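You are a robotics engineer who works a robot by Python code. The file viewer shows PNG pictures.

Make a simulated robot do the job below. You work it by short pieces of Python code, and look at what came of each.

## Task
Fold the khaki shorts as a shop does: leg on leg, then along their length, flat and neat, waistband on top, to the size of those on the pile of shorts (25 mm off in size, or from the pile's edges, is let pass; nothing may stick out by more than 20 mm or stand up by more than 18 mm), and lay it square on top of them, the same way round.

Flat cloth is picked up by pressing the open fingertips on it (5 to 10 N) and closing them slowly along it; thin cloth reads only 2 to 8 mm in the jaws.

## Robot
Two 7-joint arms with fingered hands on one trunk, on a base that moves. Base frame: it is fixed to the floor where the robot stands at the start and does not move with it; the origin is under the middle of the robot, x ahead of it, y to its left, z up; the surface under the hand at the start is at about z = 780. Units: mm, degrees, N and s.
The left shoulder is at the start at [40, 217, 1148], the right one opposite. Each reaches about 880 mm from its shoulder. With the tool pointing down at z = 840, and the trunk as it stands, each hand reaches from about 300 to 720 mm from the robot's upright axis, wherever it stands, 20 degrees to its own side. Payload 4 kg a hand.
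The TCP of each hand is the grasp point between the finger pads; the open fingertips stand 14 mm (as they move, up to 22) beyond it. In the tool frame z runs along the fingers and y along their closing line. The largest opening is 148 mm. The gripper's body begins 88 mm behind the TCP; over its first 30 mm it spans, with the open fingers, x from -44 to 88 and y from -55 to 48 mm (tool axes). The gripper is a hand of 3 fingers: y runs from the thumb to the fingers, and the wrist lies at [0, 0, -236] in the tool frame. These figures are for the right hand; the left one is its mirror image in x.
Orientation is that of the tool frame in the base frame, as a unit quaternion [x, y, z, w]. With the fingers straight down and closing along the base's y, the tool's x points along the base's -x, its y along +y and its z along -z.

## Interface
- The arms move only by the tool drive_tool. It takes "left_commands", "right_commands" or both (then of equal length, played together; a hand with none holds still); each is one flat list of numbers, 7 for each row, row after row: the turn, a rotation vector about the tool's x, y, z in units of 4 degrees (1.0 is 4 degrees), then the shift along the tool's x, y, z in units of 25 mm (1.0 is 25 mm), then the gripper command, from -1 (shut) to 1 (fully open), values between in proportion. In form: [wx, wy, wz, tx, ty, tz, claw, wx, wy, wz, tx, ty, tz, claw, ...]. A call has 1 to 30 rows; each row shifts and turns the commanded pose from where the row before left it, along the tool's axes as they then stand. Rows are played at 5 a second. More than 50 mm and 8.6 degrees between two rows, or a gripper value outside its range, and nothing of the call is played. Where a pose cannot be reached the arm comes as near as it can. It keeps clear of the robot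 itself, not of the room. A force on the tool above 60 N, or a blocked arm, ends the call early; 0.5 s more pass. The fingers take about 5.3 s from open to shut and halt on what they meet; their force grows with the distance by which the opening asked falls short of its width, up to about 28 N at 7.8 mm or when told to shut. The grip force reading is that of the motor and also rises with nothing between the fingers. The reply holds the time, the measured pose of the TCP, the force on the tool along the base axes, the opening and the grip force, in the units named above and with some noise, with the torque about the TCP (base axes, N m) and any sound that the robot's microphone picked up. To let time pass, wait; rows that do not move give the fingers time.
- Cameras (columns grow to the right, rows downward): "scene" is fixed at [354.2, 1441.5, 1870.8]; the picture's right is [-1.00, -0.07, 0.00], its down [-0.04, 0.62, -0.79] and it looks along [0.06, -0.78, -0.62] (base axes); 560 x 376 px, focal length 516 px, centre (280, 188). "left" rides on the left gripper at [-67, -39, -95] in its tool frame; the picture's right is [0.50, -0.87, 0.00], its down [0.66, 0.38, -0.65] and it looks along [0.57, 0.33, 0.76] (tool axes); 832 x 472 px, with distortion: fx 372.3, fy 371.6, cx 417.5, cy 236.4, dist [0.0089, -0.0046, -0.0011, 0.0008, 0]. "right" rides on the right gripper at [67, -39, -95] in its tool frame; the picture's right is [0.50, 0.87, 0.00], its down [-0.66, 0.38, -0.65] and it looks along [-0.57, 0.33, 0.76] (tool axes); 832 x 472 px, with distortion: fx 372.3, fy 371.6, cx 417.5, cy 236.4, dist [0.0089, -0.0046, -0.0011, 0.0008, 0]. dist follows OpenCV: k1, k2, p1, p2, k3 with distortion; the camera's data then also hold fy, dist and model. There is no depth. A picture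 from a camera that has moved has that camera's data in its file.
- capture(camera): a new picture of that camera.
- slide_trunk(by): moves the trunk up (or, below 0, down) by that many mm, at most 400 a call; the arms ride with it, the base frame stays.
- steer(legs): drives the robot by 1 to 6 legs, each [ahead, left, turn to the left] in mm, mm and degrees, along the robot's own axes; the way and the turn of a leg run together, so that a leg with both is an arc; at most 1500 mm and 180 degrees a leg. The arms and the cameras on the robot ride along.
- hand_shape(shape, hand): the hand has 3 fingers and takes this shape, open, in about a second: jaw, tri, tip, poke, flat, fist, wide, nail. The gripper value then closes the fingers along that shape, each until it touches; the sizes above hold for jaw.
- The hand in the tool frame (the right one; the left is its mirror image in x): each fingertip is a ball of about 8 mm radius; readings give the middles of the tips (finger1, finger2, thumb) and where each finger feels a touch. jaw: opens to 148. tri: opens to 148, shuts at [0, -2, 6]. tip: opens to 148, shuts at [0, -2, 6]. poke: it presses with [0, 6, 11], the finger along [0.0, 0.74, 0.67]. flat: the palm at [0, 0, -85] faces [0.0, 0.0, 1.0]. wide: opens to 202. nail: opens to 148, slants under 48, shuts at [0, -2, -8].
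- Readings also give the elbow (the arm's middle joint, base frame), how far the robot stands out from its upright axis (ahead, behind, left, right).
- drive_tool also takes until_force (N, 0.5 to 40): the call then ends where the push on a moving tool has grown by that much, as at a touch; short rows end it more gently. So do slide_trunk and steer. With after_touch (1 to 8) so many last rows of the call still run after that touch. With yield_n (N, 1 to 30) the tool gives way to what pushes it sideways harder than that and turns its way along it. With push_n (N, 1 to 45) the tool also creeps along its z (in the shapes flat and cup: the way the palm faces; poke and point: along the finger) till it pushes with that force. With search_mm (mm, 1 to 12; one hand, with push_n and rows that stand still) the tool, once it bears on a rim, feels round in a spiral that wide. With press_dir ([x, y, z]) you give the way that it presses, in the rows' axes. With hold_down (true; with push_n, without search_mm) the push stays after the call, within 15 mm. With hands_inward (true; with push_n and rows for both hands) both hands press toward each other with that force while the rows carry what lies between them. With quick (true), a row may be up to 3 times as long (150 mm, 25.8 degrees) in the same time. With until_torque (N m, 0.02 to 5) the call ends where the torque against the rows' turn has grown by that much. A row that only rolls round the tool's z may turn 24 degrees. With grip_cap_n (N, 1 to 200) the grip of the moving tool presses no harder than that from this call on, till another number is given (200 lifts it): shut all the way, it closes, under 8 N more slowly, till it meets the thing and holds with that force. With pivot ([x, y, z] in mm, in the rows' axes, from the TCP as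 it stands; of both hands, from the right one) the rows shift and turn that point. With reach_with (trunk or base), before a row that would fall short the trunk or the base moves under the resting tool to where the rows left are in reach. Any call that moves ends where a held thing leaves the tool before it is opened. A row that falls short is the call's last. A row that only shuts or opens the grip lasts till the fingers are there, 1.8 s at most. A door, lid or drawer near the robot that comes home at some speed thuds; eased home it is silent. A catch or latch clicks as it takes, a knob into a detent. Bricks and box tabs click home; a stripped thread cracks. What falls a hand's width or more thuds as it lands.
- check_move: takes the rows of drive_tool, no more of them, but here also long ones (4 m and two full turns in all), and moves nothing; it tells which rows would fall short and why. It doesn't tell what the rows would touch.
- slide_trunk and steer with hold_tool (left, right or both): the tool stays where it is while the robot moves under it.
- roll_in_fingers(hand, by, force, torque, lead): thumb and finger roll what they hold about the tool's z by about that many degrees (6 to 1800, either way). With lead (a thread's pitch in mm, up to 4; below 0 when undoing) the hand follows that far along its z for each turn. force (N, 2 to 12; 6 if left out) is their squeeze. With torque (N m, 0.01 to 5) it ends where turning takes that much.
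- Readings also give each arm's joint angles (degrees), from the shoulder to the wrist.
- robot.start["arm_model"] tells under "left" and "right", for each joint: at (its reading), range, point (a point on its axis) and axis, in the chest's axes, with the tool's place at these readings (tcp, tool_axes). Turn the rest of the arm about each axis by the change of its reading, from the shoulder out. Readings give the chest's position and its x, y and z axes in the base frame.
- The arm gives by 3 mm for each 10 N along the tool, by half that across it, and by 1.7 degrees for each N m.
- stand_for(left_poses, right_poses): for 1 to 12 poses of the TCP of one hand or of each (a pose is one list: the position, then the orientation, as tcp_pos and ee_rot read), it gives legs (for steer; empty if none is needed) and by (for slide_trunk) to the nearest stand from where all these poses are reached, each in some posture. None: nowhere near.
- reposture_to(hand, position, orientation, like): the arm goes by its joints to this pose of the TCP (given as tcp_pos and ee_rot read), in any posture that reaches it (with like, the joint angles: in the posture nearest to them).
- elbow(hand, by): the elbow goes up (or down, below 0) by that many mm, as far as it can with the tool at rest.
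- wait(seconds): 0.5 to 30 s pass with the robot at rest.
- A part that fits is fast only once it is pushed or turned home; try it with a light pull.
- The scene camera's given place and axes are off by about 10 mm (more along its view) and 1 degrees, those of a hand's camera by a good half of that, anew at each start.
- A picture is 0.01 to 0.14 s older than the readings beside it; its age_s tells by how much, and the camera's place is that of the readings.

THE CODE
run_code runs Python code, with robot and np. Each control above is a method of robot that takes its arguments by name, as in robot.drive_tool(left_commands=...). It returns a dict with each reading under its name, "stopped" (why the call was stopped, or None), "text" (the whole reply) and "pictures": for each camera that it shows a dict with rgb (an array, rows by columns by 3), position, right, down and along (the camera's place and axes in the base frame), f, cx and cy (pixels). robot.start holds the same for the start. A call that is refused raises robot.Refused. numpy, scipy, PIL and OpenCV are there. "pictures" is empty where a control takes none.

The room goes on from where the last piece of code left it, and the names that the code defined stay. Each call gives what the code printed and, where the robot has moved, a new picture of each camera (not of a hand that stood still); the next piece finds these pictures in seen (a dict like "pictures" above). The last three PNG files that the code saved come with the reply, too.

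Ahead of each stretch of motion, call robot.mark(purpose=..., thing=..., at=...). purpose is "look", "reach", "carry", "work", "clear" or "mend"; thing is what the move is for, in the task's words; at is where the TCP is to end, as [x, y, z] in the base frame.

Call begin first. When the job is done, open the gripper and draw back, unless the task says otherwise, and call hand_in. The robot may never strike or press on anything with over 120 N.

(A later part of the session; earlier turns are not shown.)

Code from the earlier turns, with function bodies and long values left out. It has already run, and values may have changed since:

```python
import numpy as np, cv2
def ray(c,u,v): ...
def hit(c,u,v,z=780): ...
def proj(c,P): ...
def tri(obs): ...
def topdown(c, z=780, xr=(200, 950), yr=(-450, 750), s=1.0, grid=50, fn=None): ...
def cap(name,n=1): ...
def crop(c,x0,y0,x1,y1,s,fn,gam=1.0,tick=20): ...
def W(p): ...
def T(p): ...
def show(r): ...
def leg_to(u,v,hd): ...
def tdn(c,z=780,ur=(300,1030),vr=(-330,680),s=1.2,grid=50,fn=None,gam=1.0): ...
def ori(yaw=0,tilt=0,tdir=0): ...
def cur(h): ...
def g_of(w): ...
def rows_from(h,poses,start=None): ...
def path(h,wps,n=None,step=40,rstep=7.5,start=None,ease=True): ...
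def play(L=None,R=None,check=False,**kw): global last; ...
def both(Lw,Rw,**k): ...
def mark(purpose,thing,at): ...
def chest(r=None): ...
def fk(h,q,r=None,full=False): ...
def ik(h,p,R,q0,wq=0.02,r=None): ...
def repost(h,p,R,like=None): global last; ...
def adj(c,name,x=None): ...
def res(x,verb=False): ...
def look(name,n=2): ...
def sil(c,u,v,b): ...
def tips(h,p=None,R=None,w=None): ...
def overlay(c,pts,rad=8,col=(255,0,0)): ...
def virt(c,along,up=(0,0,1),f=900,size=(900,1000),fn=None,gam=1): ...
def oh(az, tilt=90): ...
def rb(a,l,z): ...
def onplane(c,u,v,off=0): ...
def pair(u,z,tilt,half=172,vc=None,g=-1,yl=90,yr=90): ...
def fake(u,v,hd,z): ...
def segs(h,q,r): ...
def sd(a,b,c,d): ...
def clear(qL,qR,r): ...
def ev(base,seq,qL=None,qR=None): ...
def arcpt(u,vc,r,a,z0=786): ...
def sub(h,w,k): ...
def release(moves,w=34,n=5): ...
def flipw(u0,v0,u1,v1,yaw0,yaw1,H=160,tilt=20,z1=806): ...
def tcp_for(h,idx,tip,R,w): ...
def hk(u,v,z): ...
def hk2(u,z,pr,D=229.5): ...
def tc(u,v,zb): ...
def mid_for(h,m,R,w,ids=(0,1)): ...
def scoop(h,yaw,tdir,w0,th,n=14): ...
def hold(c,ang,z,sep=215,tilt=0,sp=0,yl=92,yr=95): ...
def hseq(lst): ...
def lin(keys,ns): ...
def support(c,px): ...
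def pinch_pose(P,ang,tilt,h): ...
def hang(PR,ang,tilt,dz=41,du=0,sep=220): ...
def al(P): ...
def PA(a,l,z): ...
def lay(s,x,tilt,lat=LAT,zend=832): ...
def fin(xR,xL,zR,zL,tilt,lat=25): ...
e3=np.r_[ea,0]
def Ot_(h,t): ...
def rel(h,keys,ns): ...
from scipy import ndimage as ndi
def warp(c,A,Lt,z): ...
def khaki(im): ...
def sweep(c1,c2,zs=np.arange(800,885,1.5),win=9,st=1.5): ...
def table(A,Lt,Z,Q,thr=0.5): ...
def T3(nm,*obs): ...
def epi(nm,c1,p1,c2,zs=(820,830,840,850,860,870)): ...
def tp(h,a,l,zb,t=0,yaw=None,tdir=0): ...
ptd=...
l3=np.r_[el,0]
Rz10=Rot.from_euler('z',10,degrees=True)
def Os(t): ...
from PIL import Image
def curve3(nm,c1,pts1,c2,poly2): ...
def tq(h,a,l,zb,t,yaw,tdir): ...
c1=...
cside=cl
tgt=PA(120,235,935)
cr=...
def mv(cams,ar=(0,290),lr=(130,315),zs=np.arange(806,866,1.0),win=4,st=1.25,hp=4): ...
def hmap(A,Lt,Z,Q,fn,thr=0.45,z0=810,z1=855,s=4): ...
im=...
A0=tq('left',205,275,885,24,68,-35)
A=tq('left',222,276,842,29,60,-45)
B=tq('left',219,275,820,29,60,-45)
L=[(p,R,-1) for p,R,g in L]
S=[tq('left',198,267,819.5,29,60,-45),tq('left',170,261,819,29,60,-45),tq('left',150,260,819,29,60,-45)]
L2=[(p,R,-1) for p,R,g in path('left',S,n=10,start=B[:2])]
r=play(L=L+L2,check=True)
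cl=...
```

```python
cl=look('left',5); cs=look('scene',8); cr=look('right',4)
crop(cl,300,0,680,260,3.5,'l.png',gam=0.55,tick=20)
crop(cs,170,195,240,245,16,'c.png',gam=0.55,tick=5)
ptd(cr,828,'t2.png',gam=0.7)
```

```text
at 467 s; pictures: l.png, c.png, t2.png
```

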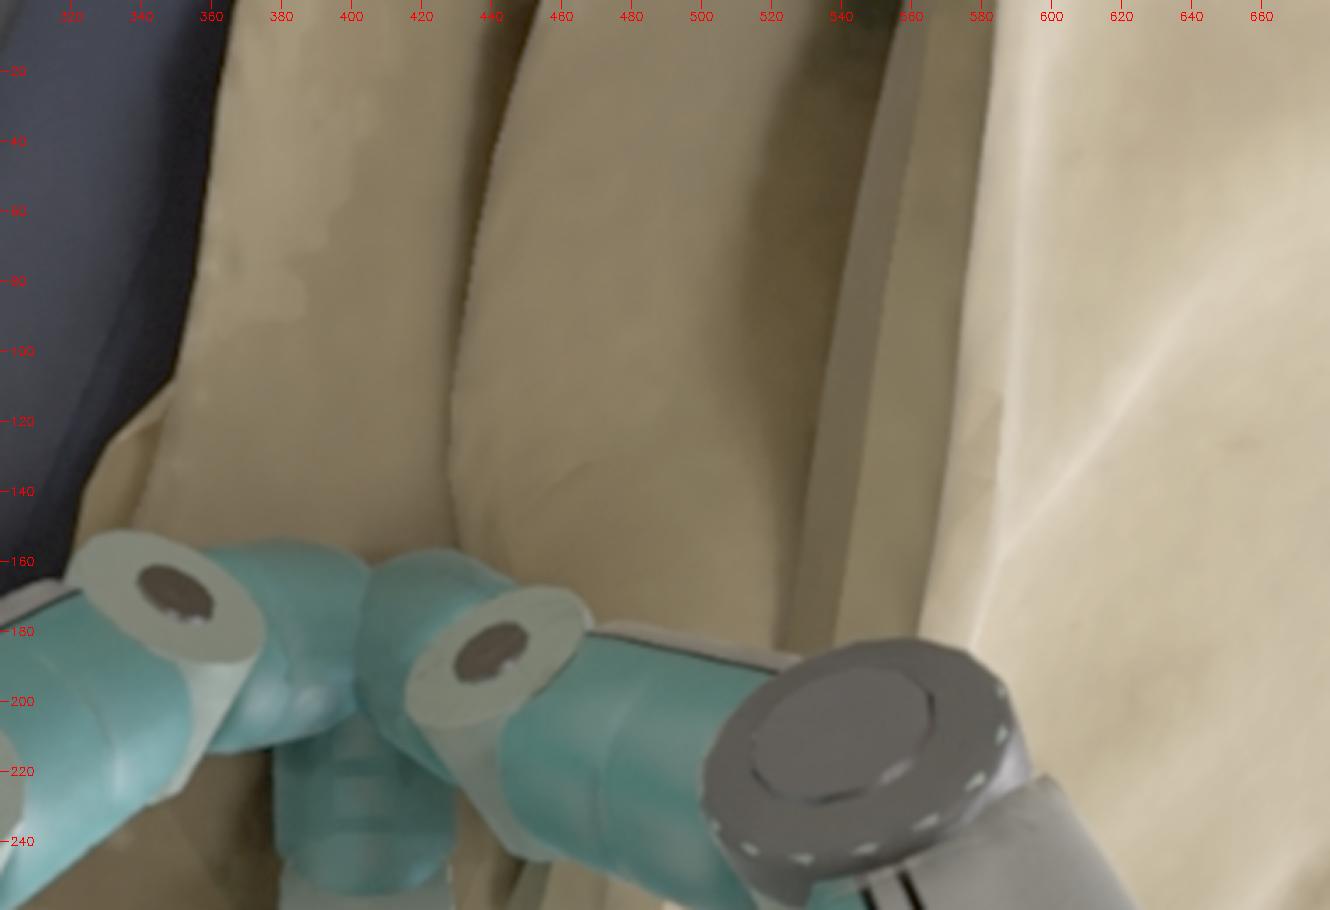

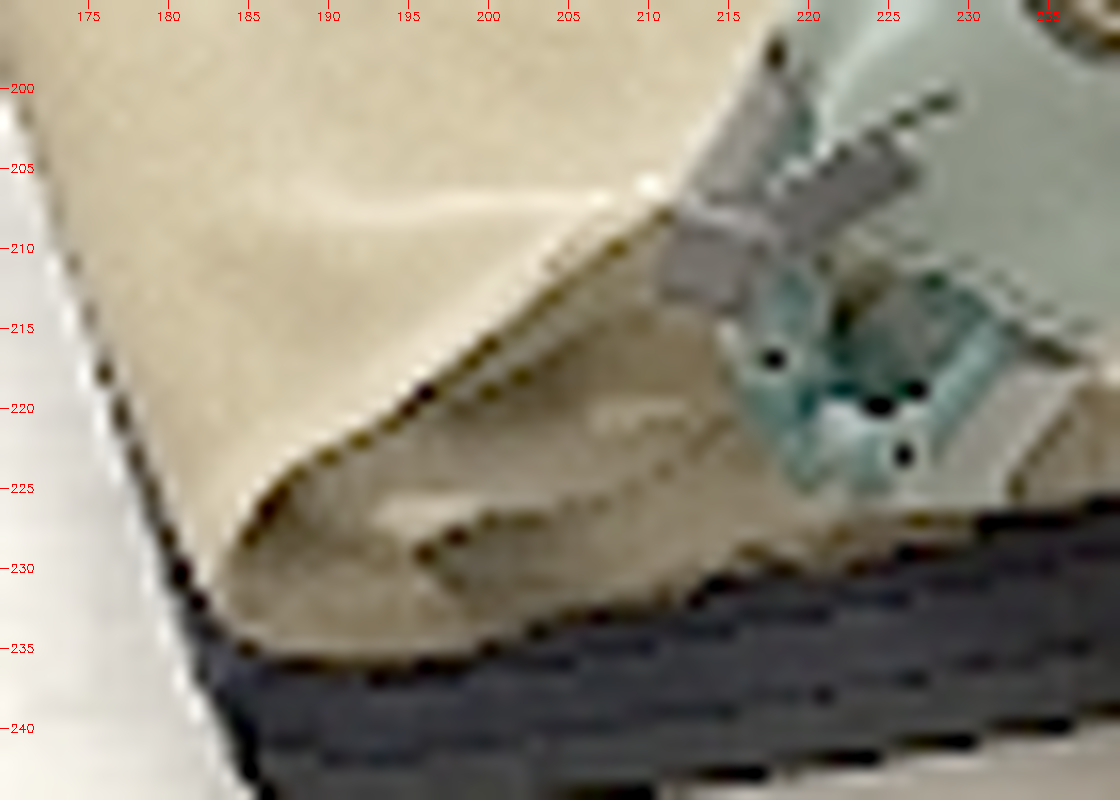

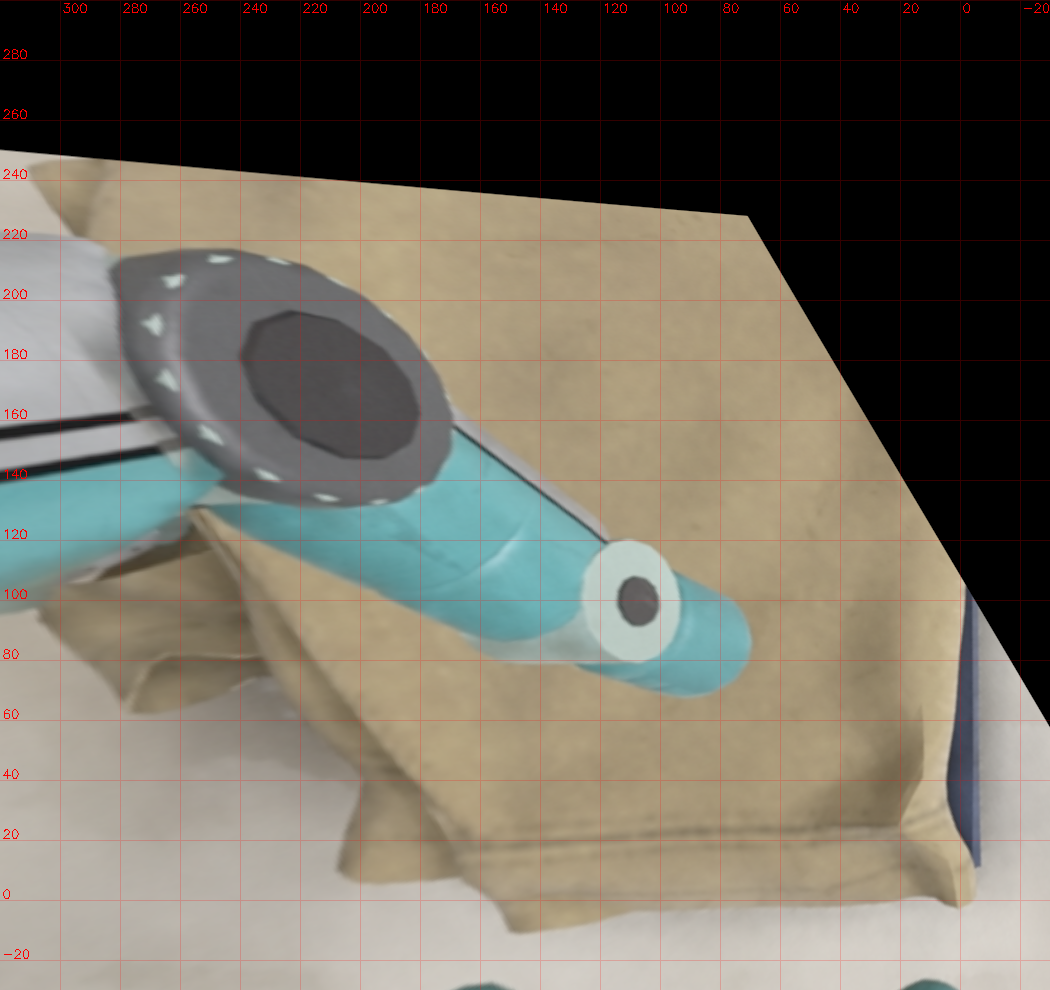

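```python
p,R=cur('left')
print([al(t) for t in tips('left')])
for z in (820,826): print('flap edge',z,[al(hit(cl,x,y,z)) for x,y in [(430,130),(440,45),(453,2)]], al(hit(cs,196,229,z)))
cpin=cl
pos=PA(185,310,905)
L=path('left',[(p+np.array([0,8,26]),R,-1),(pos,Os(24),g_of(90))],n=12)
r=play(L=L,check=True)
if 'every row' in r['text']:
    mark('mend','khaki shorts: lower side edge of the waist half',pos)
    play(L=L[:4])
    c1=look('left',4)
    play(L=L[4:])
    cl=look('left',5); cs=look('scene',6); print(al(cl['position']))
    im=Image.fromarray((255*(np.clip(cl['rgb'],0,255)/255.)**0.55).astype(np.uint8)).crop((150,0,680,300)).rotate(180).resize((1484,840),Image.BICUBIC); im.save('l.png')
    crop(c1,0,0,832,472,1.5,'l1.png',gam=0.55,tick=40)
    crop(cs,155,160,275,250,9,'c.png',gam=0.6,tick=10)
```

```text
[array([150., 264., 825.]), array([145., 256., 825.]), array([153., 257., 830.])]
flap edge 820 [array([174., 255., 820.]), array([198., 264., 820.]), array([210., 266., 820.])] [231. 263. 820.]
flap edge 826 [array([174., 259., 826.]), array([197., 268., 826.]), array([208., 269., 826.])] [232. 270. 826.]
every row is in reach
left fingertips at the last pose, as now bent (base frame): [[637.0, 339.0, 898.0], [645.0, 334.0, 901.0], [645.0, 343.0, 899.0]]
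left uvz [687.2 130.8 872.2] z [ 0.31 -0.27 -0.91] y [-0.94  0.02 -0.33] F [-0.5 -0.3 -0.5] w 25.1 g 0.0 q [86.1, 19.7, -97.0, 68.9, -106.3, 65.7, 14.1]
right uvz [ 614.1 -145.7  930.8] z [ 0. -0. -1.] y [-0.98 -0.17  0.  ] F [-0.3 -1.3  0.4] w 69.9 g 0.1 q [101.3, 38.5, -106.0, 96.4, -111.4, 95.9, 30.2]
t 469.2 stopped None base [ 57.9 -62.1] 27.8 chest z 1161.5
left uvz [710.  164.2 904.5] z [ 0.11 -0.4  -0.91] y [-0.78 -0.6   0.17] F [-1.1 -0.6  0.9] w 89.1 g 0.1 q [87.4, 6.9, -94.3, 26.4, -91.4, 91.8, 15.2]
right uvz [ 614.1 -145.7  930.9] z [ 0. -0. -1.] y [-0.98 -0.17  0.  ] F [-0.3 -1.1  0.3] w 69.9 g 0.0 q [101.3, 38.5, -106.0, 96.5, -111.5, 95.9, 30.3]
t 471.4 stopped None base [ 57.9 -62.1] 27.8 chest z 1161.5
[189. 417. 962.]
at 471 s; pictures: scene, left, l.png, l1.png, c.png
```

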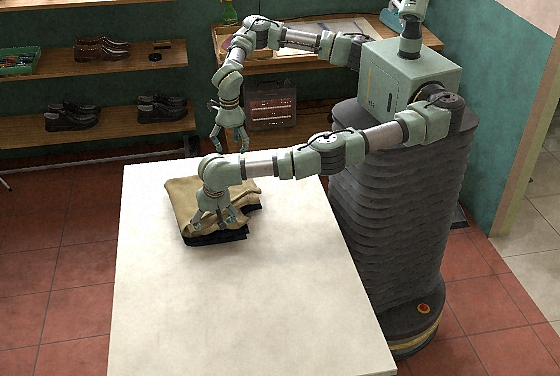

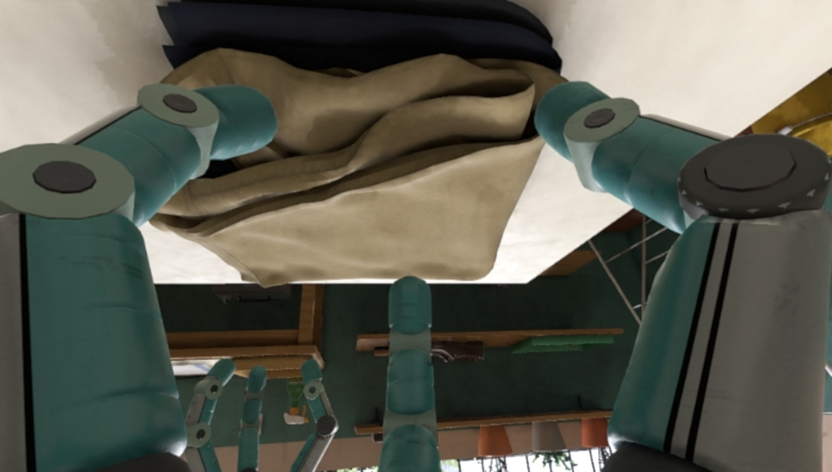

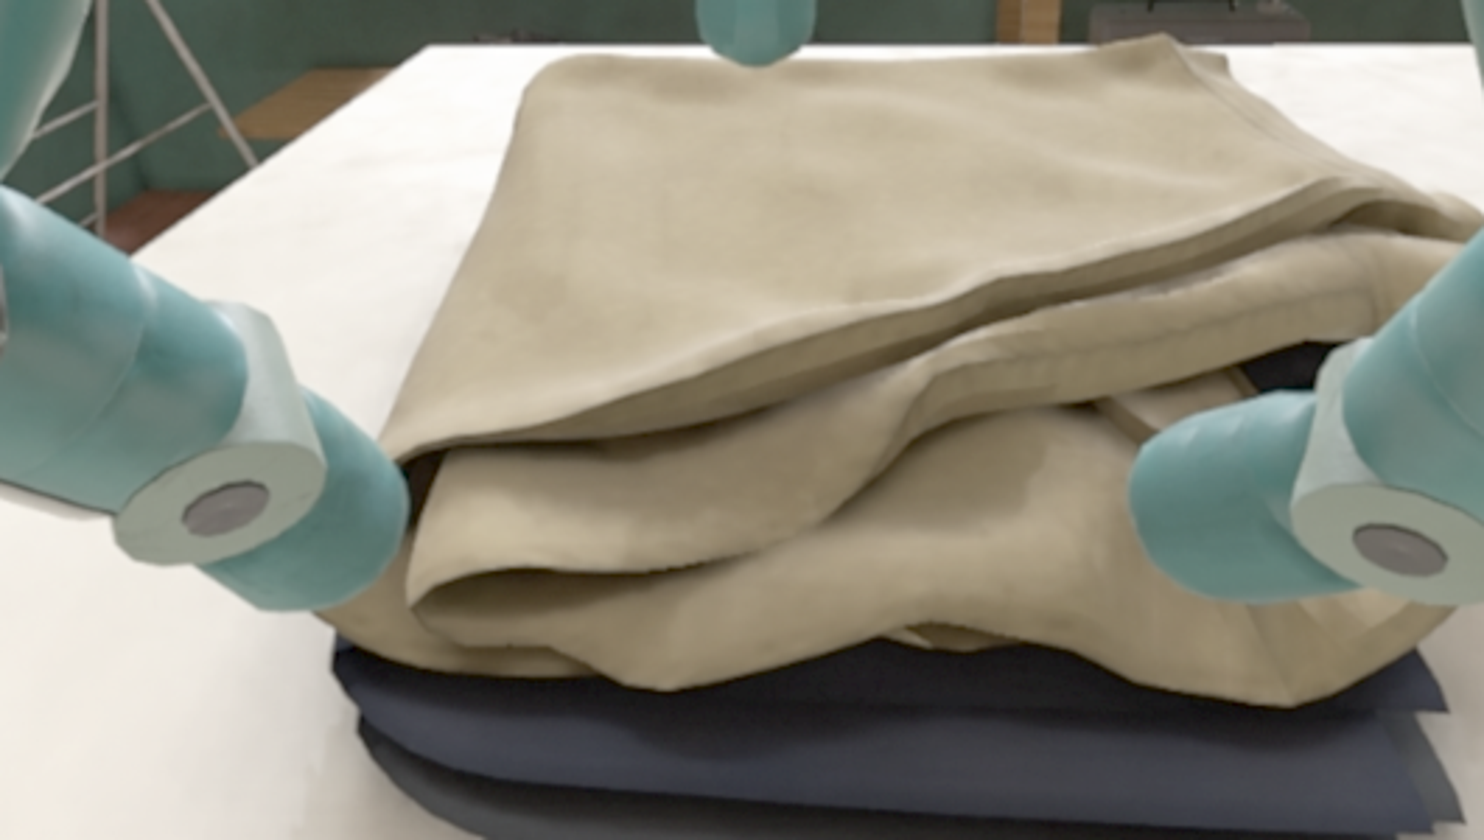

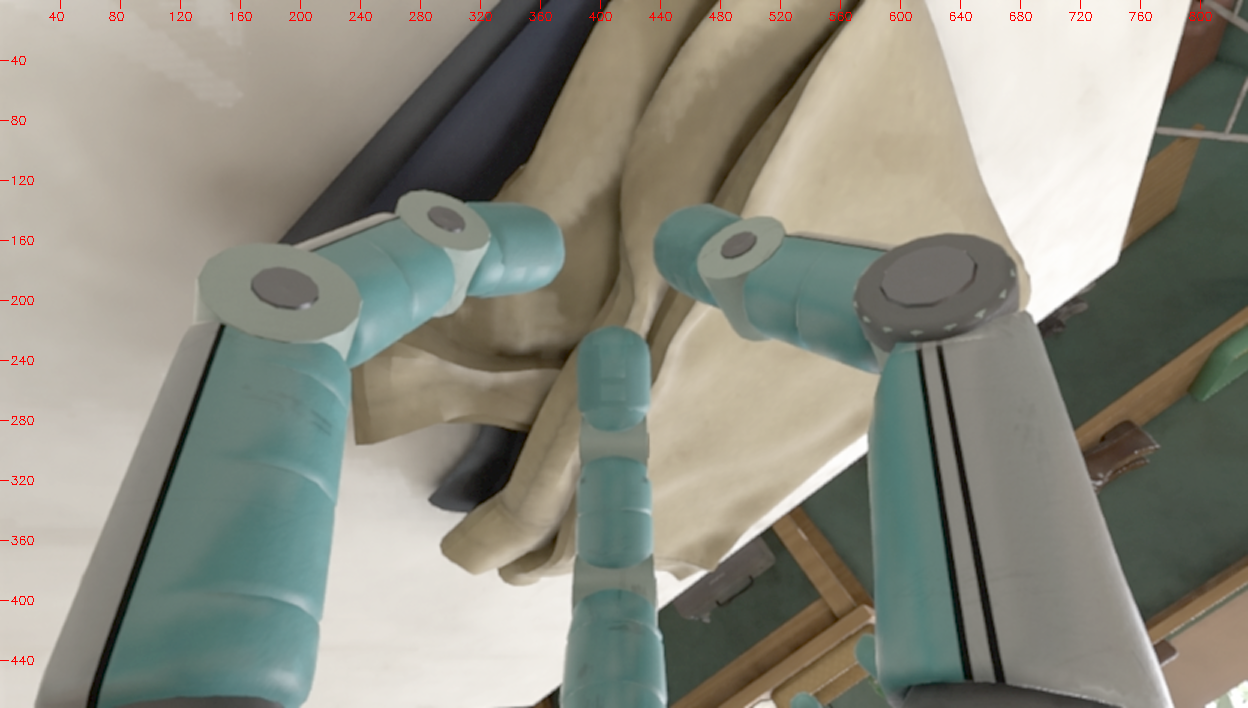

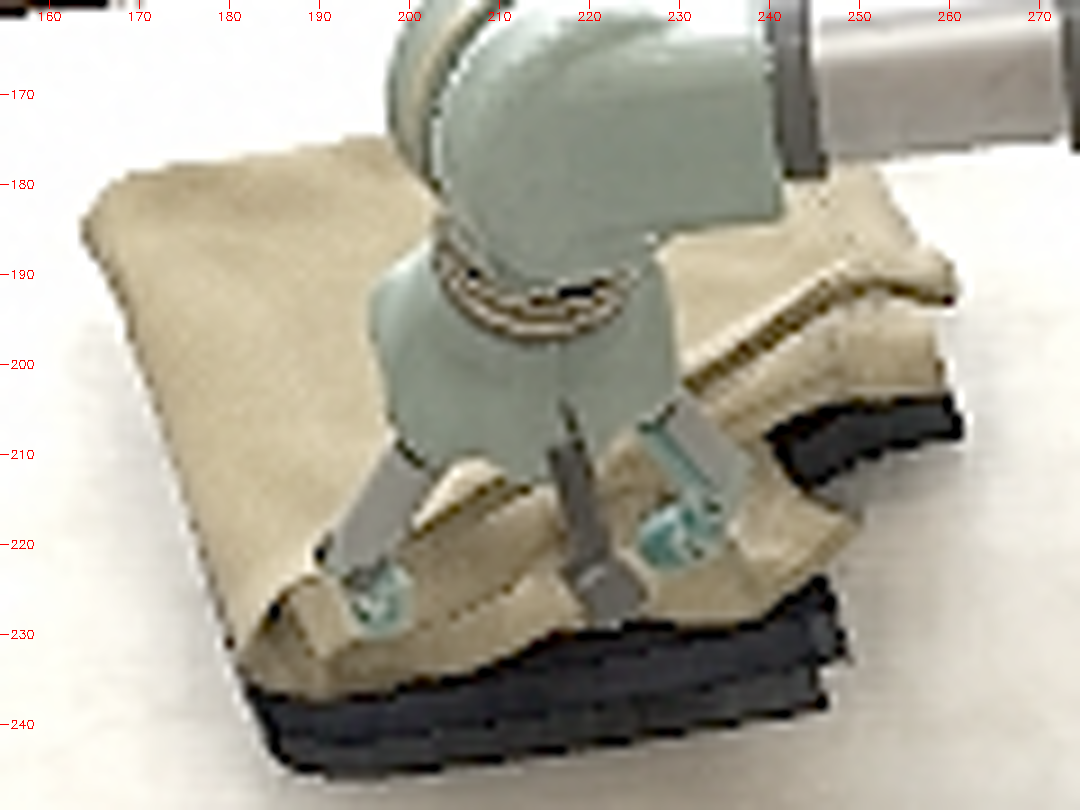

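```python
cside2=cl; cr=look('right',4)
print([al(c['position']) for c in (c1,cside2,cr)])
hmap(*mv([c1,cside2,cr],win=5),'h.png')
crop(cside2,180,30,570,200,3.6,'l.png',gam=0.55,tick=20)
crop(c1,220,0,580,400,3,'l1.png',gam=0.55,tick=20)
```

```text
[array([189., 362., 957.]), array([189., 417., 962.]), array([  84.,  -46., 1025.])]
at 471 s; pictures: h.png, l.png, l1.png
```

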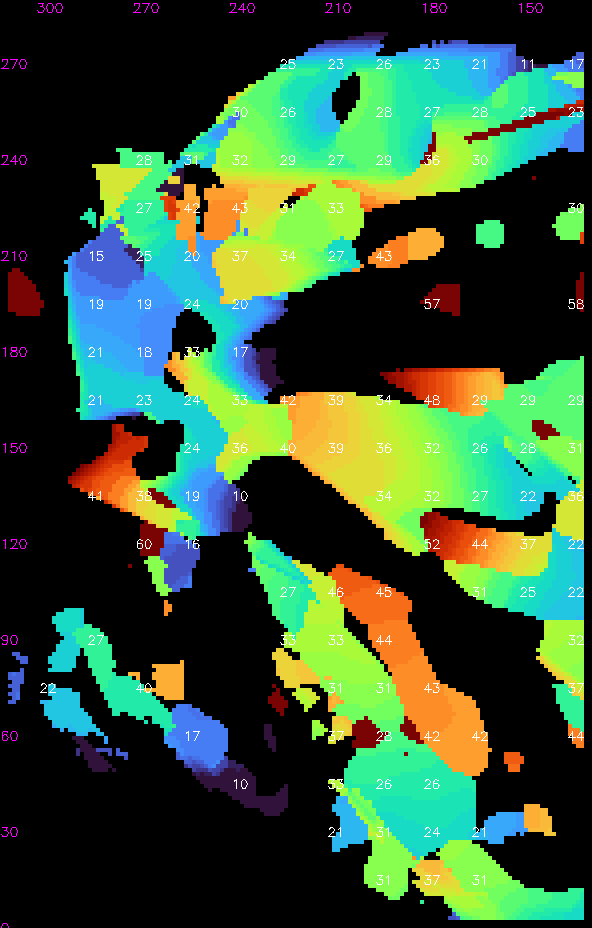

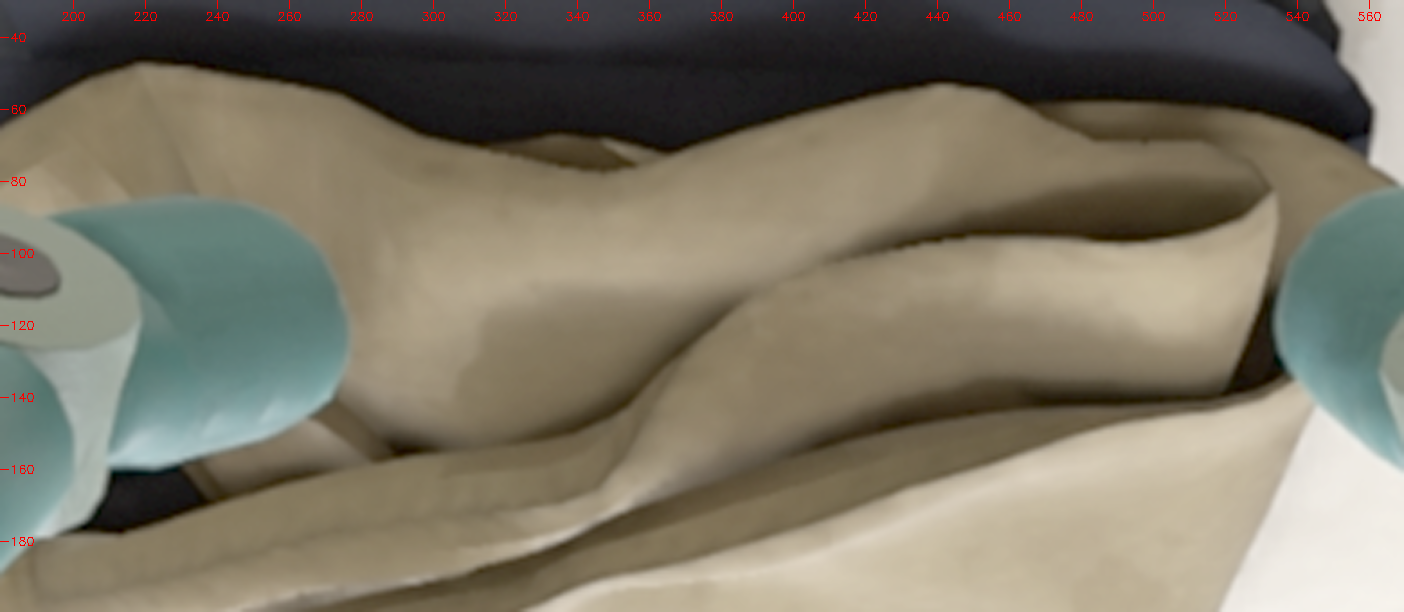

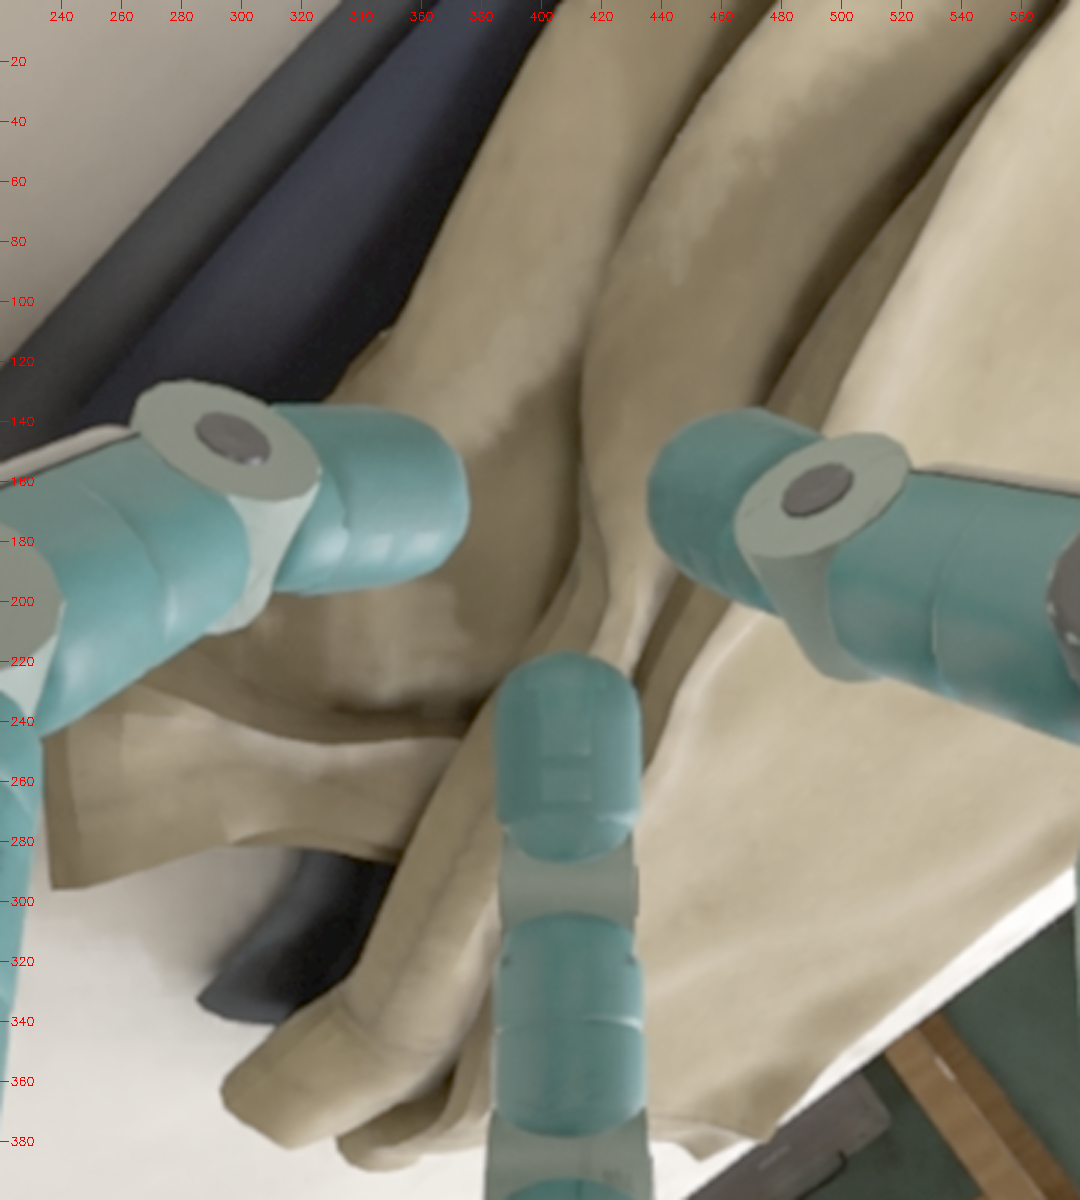

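```python
crop(cr,0,200,420,360,3.4,'r.png',gam=0.7,tick=20)
crop(cside2,150,130,570,290,3.4,'l.png',gam=0.7,tick=20)
```

```text
at 471 s; pictures: r.png, l.png
```

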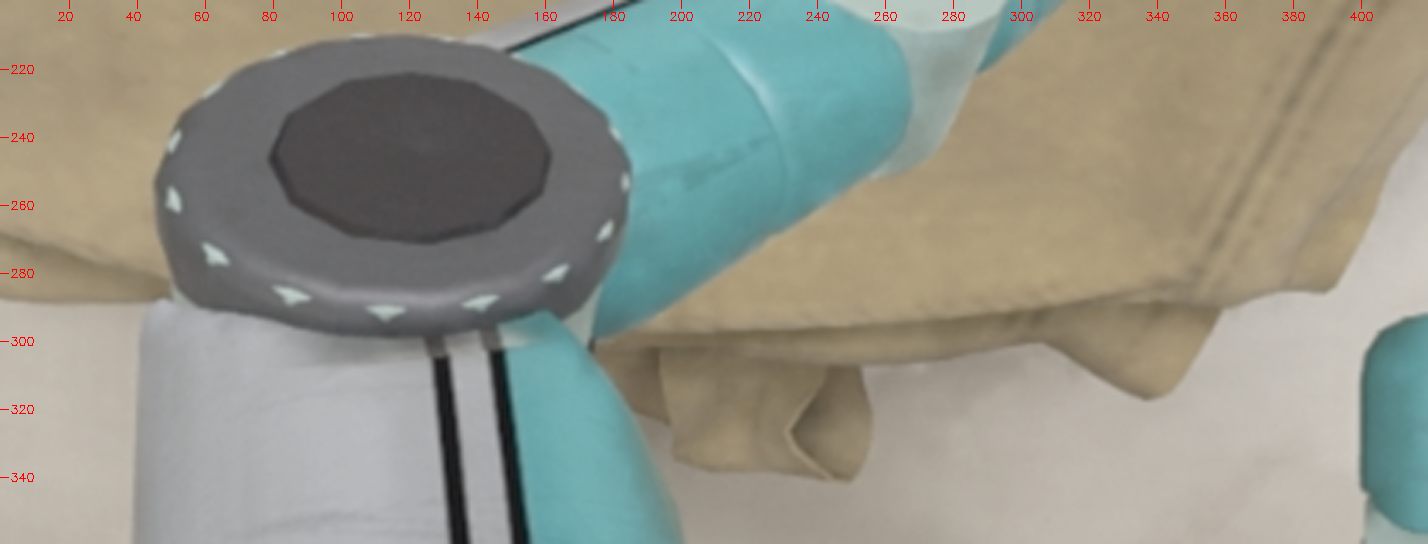

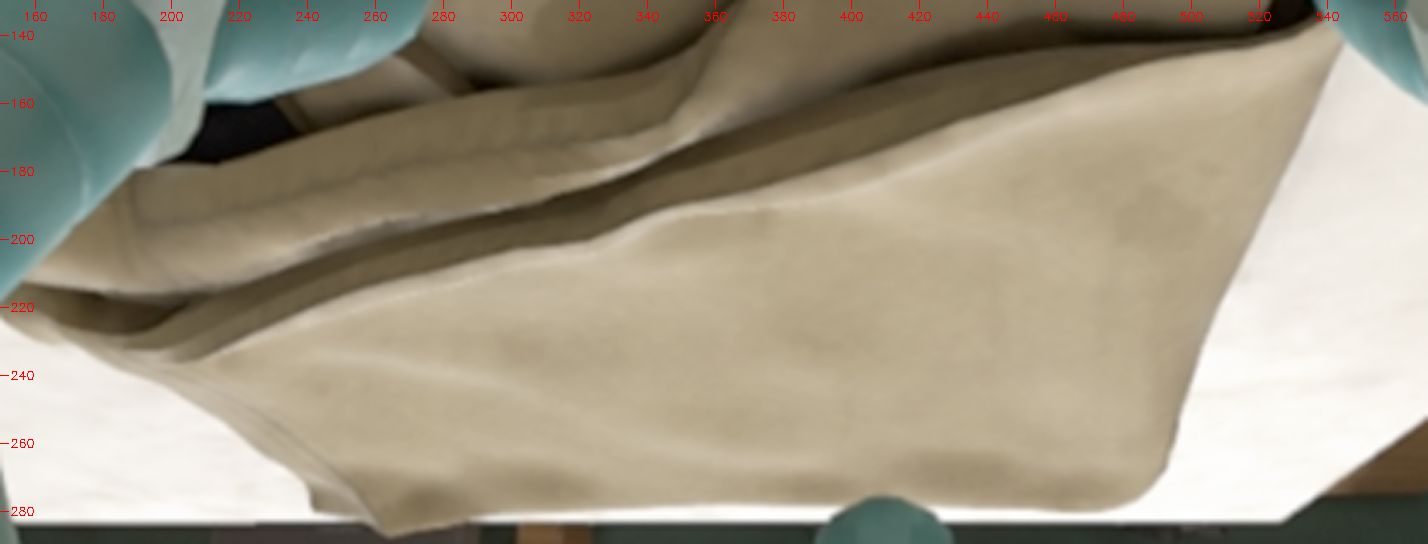

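```python
crest=[(207,235.5),(230,225),(260,213),(300,203),(325,199.5),(345,192),(380,185),(410,175),(450,160),(490,147.5),(520,143)]
curve3('ridge',cr,[(180,298),(220,297),(260,294),(300,290),(330,286),(345,283),(40,278),(20,273),(2,268)],cside2,crest)
T3('hem corner',(cr,250,341),(c1,237,296))
T3('hem peak',(cr,232,327),(c1,296,279))
crop(cr,340,60,540,200,5,'r.png',gam=0.7,tick=20)
T3('right waist peak',(cr,440,127),(cside2,264,287))
T3('lobe',(cr,390,286),(c1,345,389))
```

```text
ridge (180, 298) [123. 218. 847.] [0.2 0.2]
ridge (220, 297) [ 99. 206. 845.] [0.1 0.1]
ridge (260, 294) [ 74. 191. 844.] [0.2 0.2]
ridge (300, 290) [ 51. 174. 842.] [0. 0.]
ridge (330, 286) [ 35. 160. 839.] [2.6 2.6]
ridge (345, 283) [ 28. 153. 836.] [5. 5.]
ridge (40, 278) [210. 249. 844.] [0.1 0.1]
ridge (20, 273) [223. 253. 842.] [0.1 0.1]
ridge (2, 268) [235. 256. 840.] [0.1 0.1]
hem corner [ 65. 280. 827.] [1.3 1.3]
hem peak [ 85. 262. 829.] [2.2 2.2]
right waist peak [ 28.  19. 836.] [0.4 0.4]
lobe [-10. 152. 825.] [2.2 2.2]
at 471 s; pictures: r.png
```

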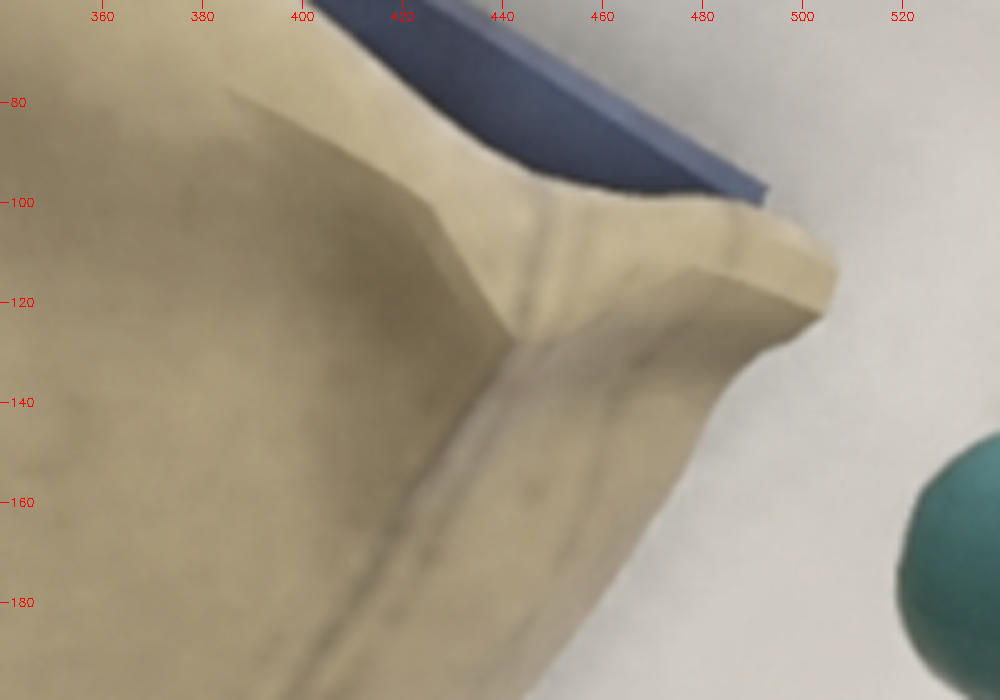

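```python
def two(a,l,zb,R,w): return (mid_for('left',PA(a,l,zb+8),R,w,ids=(1,2)),R,g_of(w))
cr0=look('right',5)
for t in (11,8,5):
    R2=Rz10*ori(88,t,118)
    A=two(99,174,868,R2,90); B=two(97,170,846,R2,90); C=two(97,170,822,R2,90); D=two(113,216,828,R2,90)
    L=path('left',[(A[0]+np.array([10,25,15]),R2,g_of(90)),A,B],n=11)
    r=play(L=L+path('left',[C,D],n=5,start=B[:2]),check=True)
    if 'every row' in r['text']: break
print(t,[al(x) for x in tips('left',B[0],R2,90)], min(min(x[2] for x in tips('left',p,R,90)) for p,R,g in L[:-2]))
if 'every row' in r['text']:
    mark('work','khaki shorts: smooth the side seam',C[0])
    play(L=L)
    play(L=path('left',[C],n=6,ease=False),until_force=3)
    print([al(t) for t in tips('left')])
    cl=look('left',4); cs=look('scene',6); cr=look('right',4)
    crop(cl,0,0,832,472,1.5,'l.png',gam=0.6,tick=40)
    crop(cs,155,155,275,255,9,'c.png',gam=0.6,tick=10)
    ptd(cr,828,'t2.png',gam=0.7)
```

```text
every row is in reach
left fingertips at the last pose, as now bent (base frame): [[551.0, 271.0, 851.0], [586.0, 189.0, 837.0], [641.0, 262.0, 836.0]]
11 [array([ 61., 238., 869.]), array([ 57., 149., 854.]), array([137., 191., 854.])] 887.2806861610337
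left uvz [629.4  28.7 865.4] z [-0.12  0.15 -0.98] y [-0.98 -0.15  0.1 ] F [-2.3 -0.3  0.6] w 89.1 g 0.0 q [90.7, -14.8, -114.5, 34.9, -105.8, 105.6, 9.4]
right uvz [ 614.1 -146.   930.8] z [ 0. -0. -1.] y [-0.98 -0.17  0.  ] F [-0.4 -0.8  0.7] w 69.9 g 0.2 q [101.3, 38.4, -106.0, 96.4, -111.5, 95.9, 30.3]
t 474.3 stopped None base [ 57.9 -62.1] 27.8 chest z 1161.5
left uvz [630.1  31.1 841.4] z [-0.11  0.15 -0.98] y [-0.99 -0.14  0.09] F [0.  0.4 1. ] w 89.1 g 0.1 q [88.1, -14.9, -114.7, 34.1, -106.4, 102.8, 10.1]
right uvz [ 614.1 -146.1  930.8] z [ 0. -0. -1.] y [-0.98 -0.17  0.  ] F [-0.3 -0.7  0.1] w 69.9 g 0.0 q [101.3, 38.4, -106.0, 96.4, -111.4, 95.9, 30.2]
t 476.2 stopped None base [ 57.9 -62.1] 27.8 chest z 1161.5
[array([ 62., 239., 846.]), array([ 58., 150., 831.]), array([138., 191., 831.])]
at 476 s; pictures: scene, left, l.png, c.png, t2.png
```

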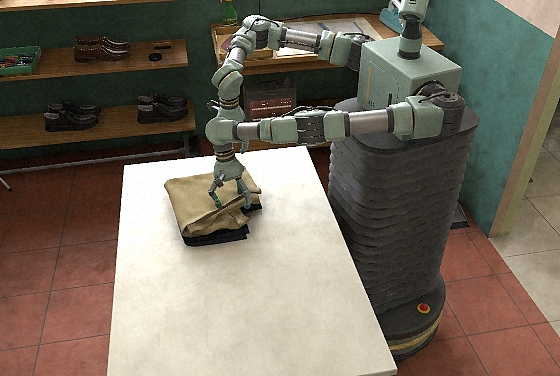

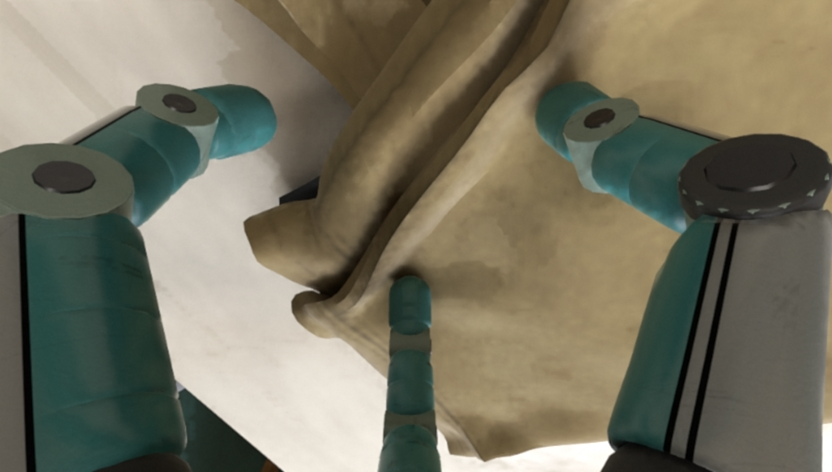

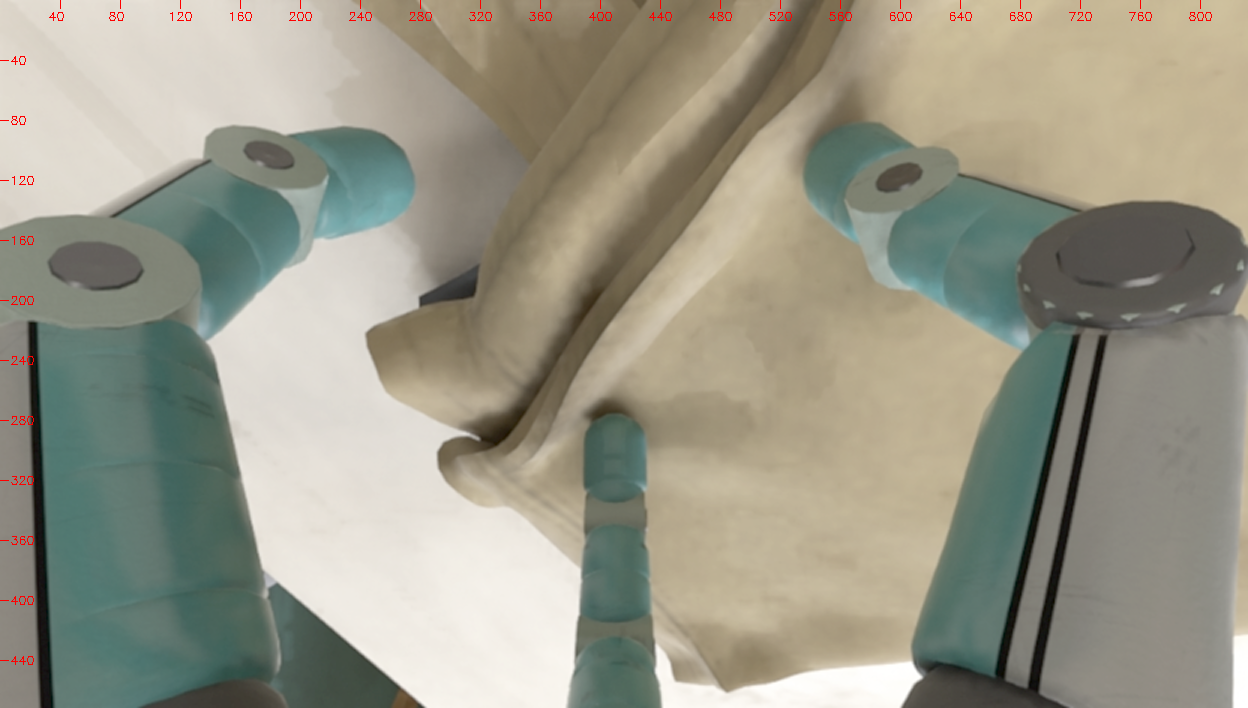

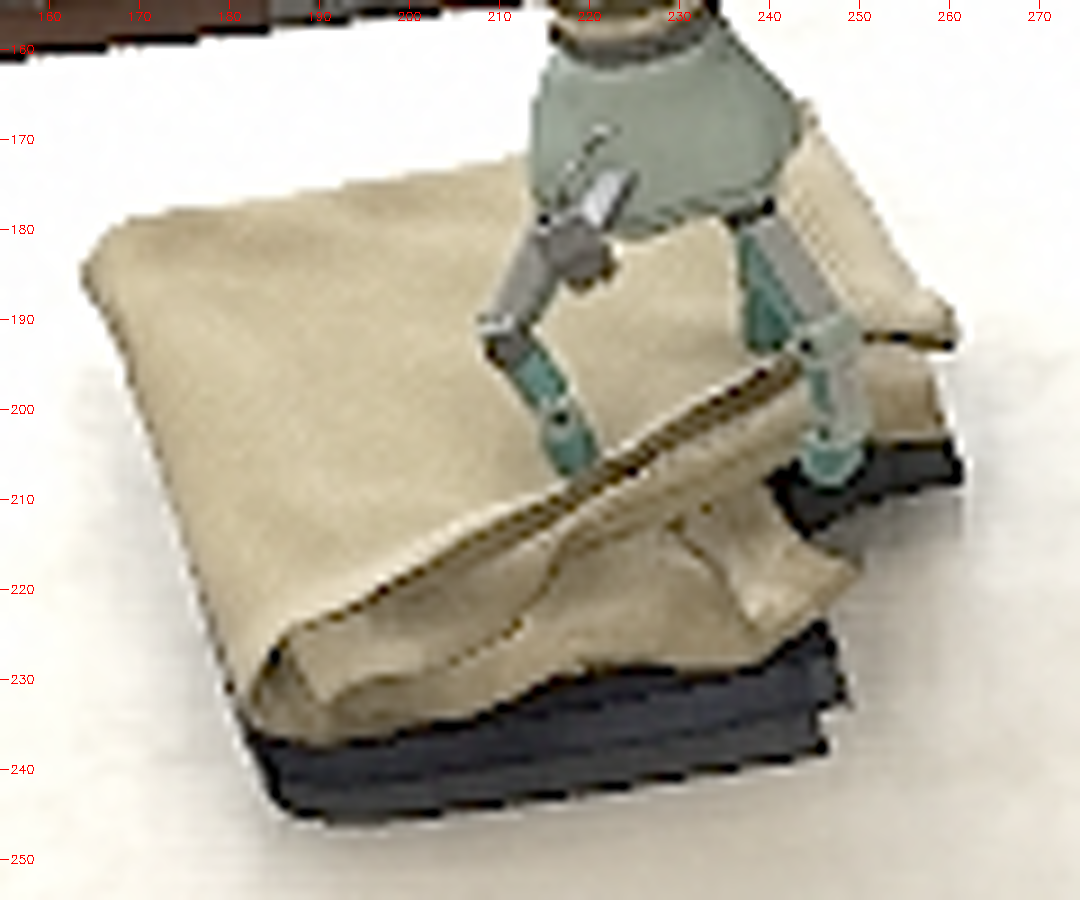

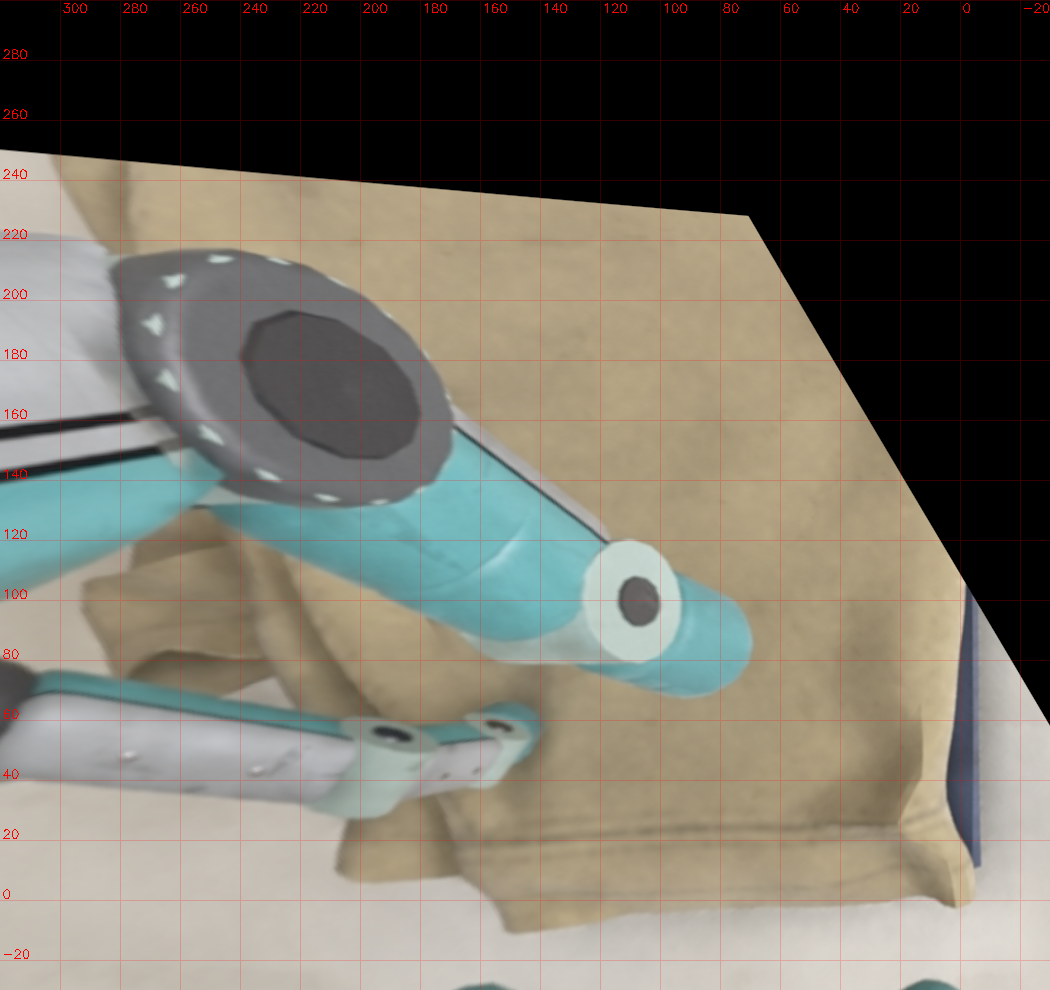

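```python
p,R=cur('left')
d=(12*e3+15*l3); g=g_of(90)
L=[(p,R,g)]*2+path('left',[(p+d,R,g)],n=5)
mark('work','khaki shorts: smooth the side seam',p+d)
play(L=L,push_n=3.0,press_dir=R.inv().apply([0,0,-1]).tolist())
print([al(t) for t in tips('left')])
cl=look('left',4); cs=look('scene',6); cr=look('right',4)
crop(cl,0,0,832,472,1.5,'l.png',gam=0.6,tick=40)
crop(cs,155,155,275,255,9,'c.png',gam=0.6,tick=10)
ptd(cr,828,'t2.png',gam=0.7)
```

```text
left uvz [639.3  46.8 840.1] z [-0.11  0.15 -0.98] y [-0.99 -0.14  0.09] F [-0.5 -1.8  1.6] w 89.1 g 0.0 q [87.2, -15.2, -115.5, 29.0, -106.1, 103.3, 5.3]
right uvz [ 614.1 -146.2  930.8] z [ 0. -0. -1.] y [-0.98 -0.17  0.  ] F [-0.3 -0.5  0.3] w 69.9 g 0.1 q [101.2, 38.4, -106.0, 96.4, -111.4, 95.9, 30.2]
t 478.2 stopped None base [ 57.9 -62.1] 27.8 chest z 1161.5
[array([ 74., 253., 844.]), array([ 68., 162., 830.]), array([148., 205., 829.])]
at 479 s; pictures: scene, left, l.png, c.png, t2.png
```

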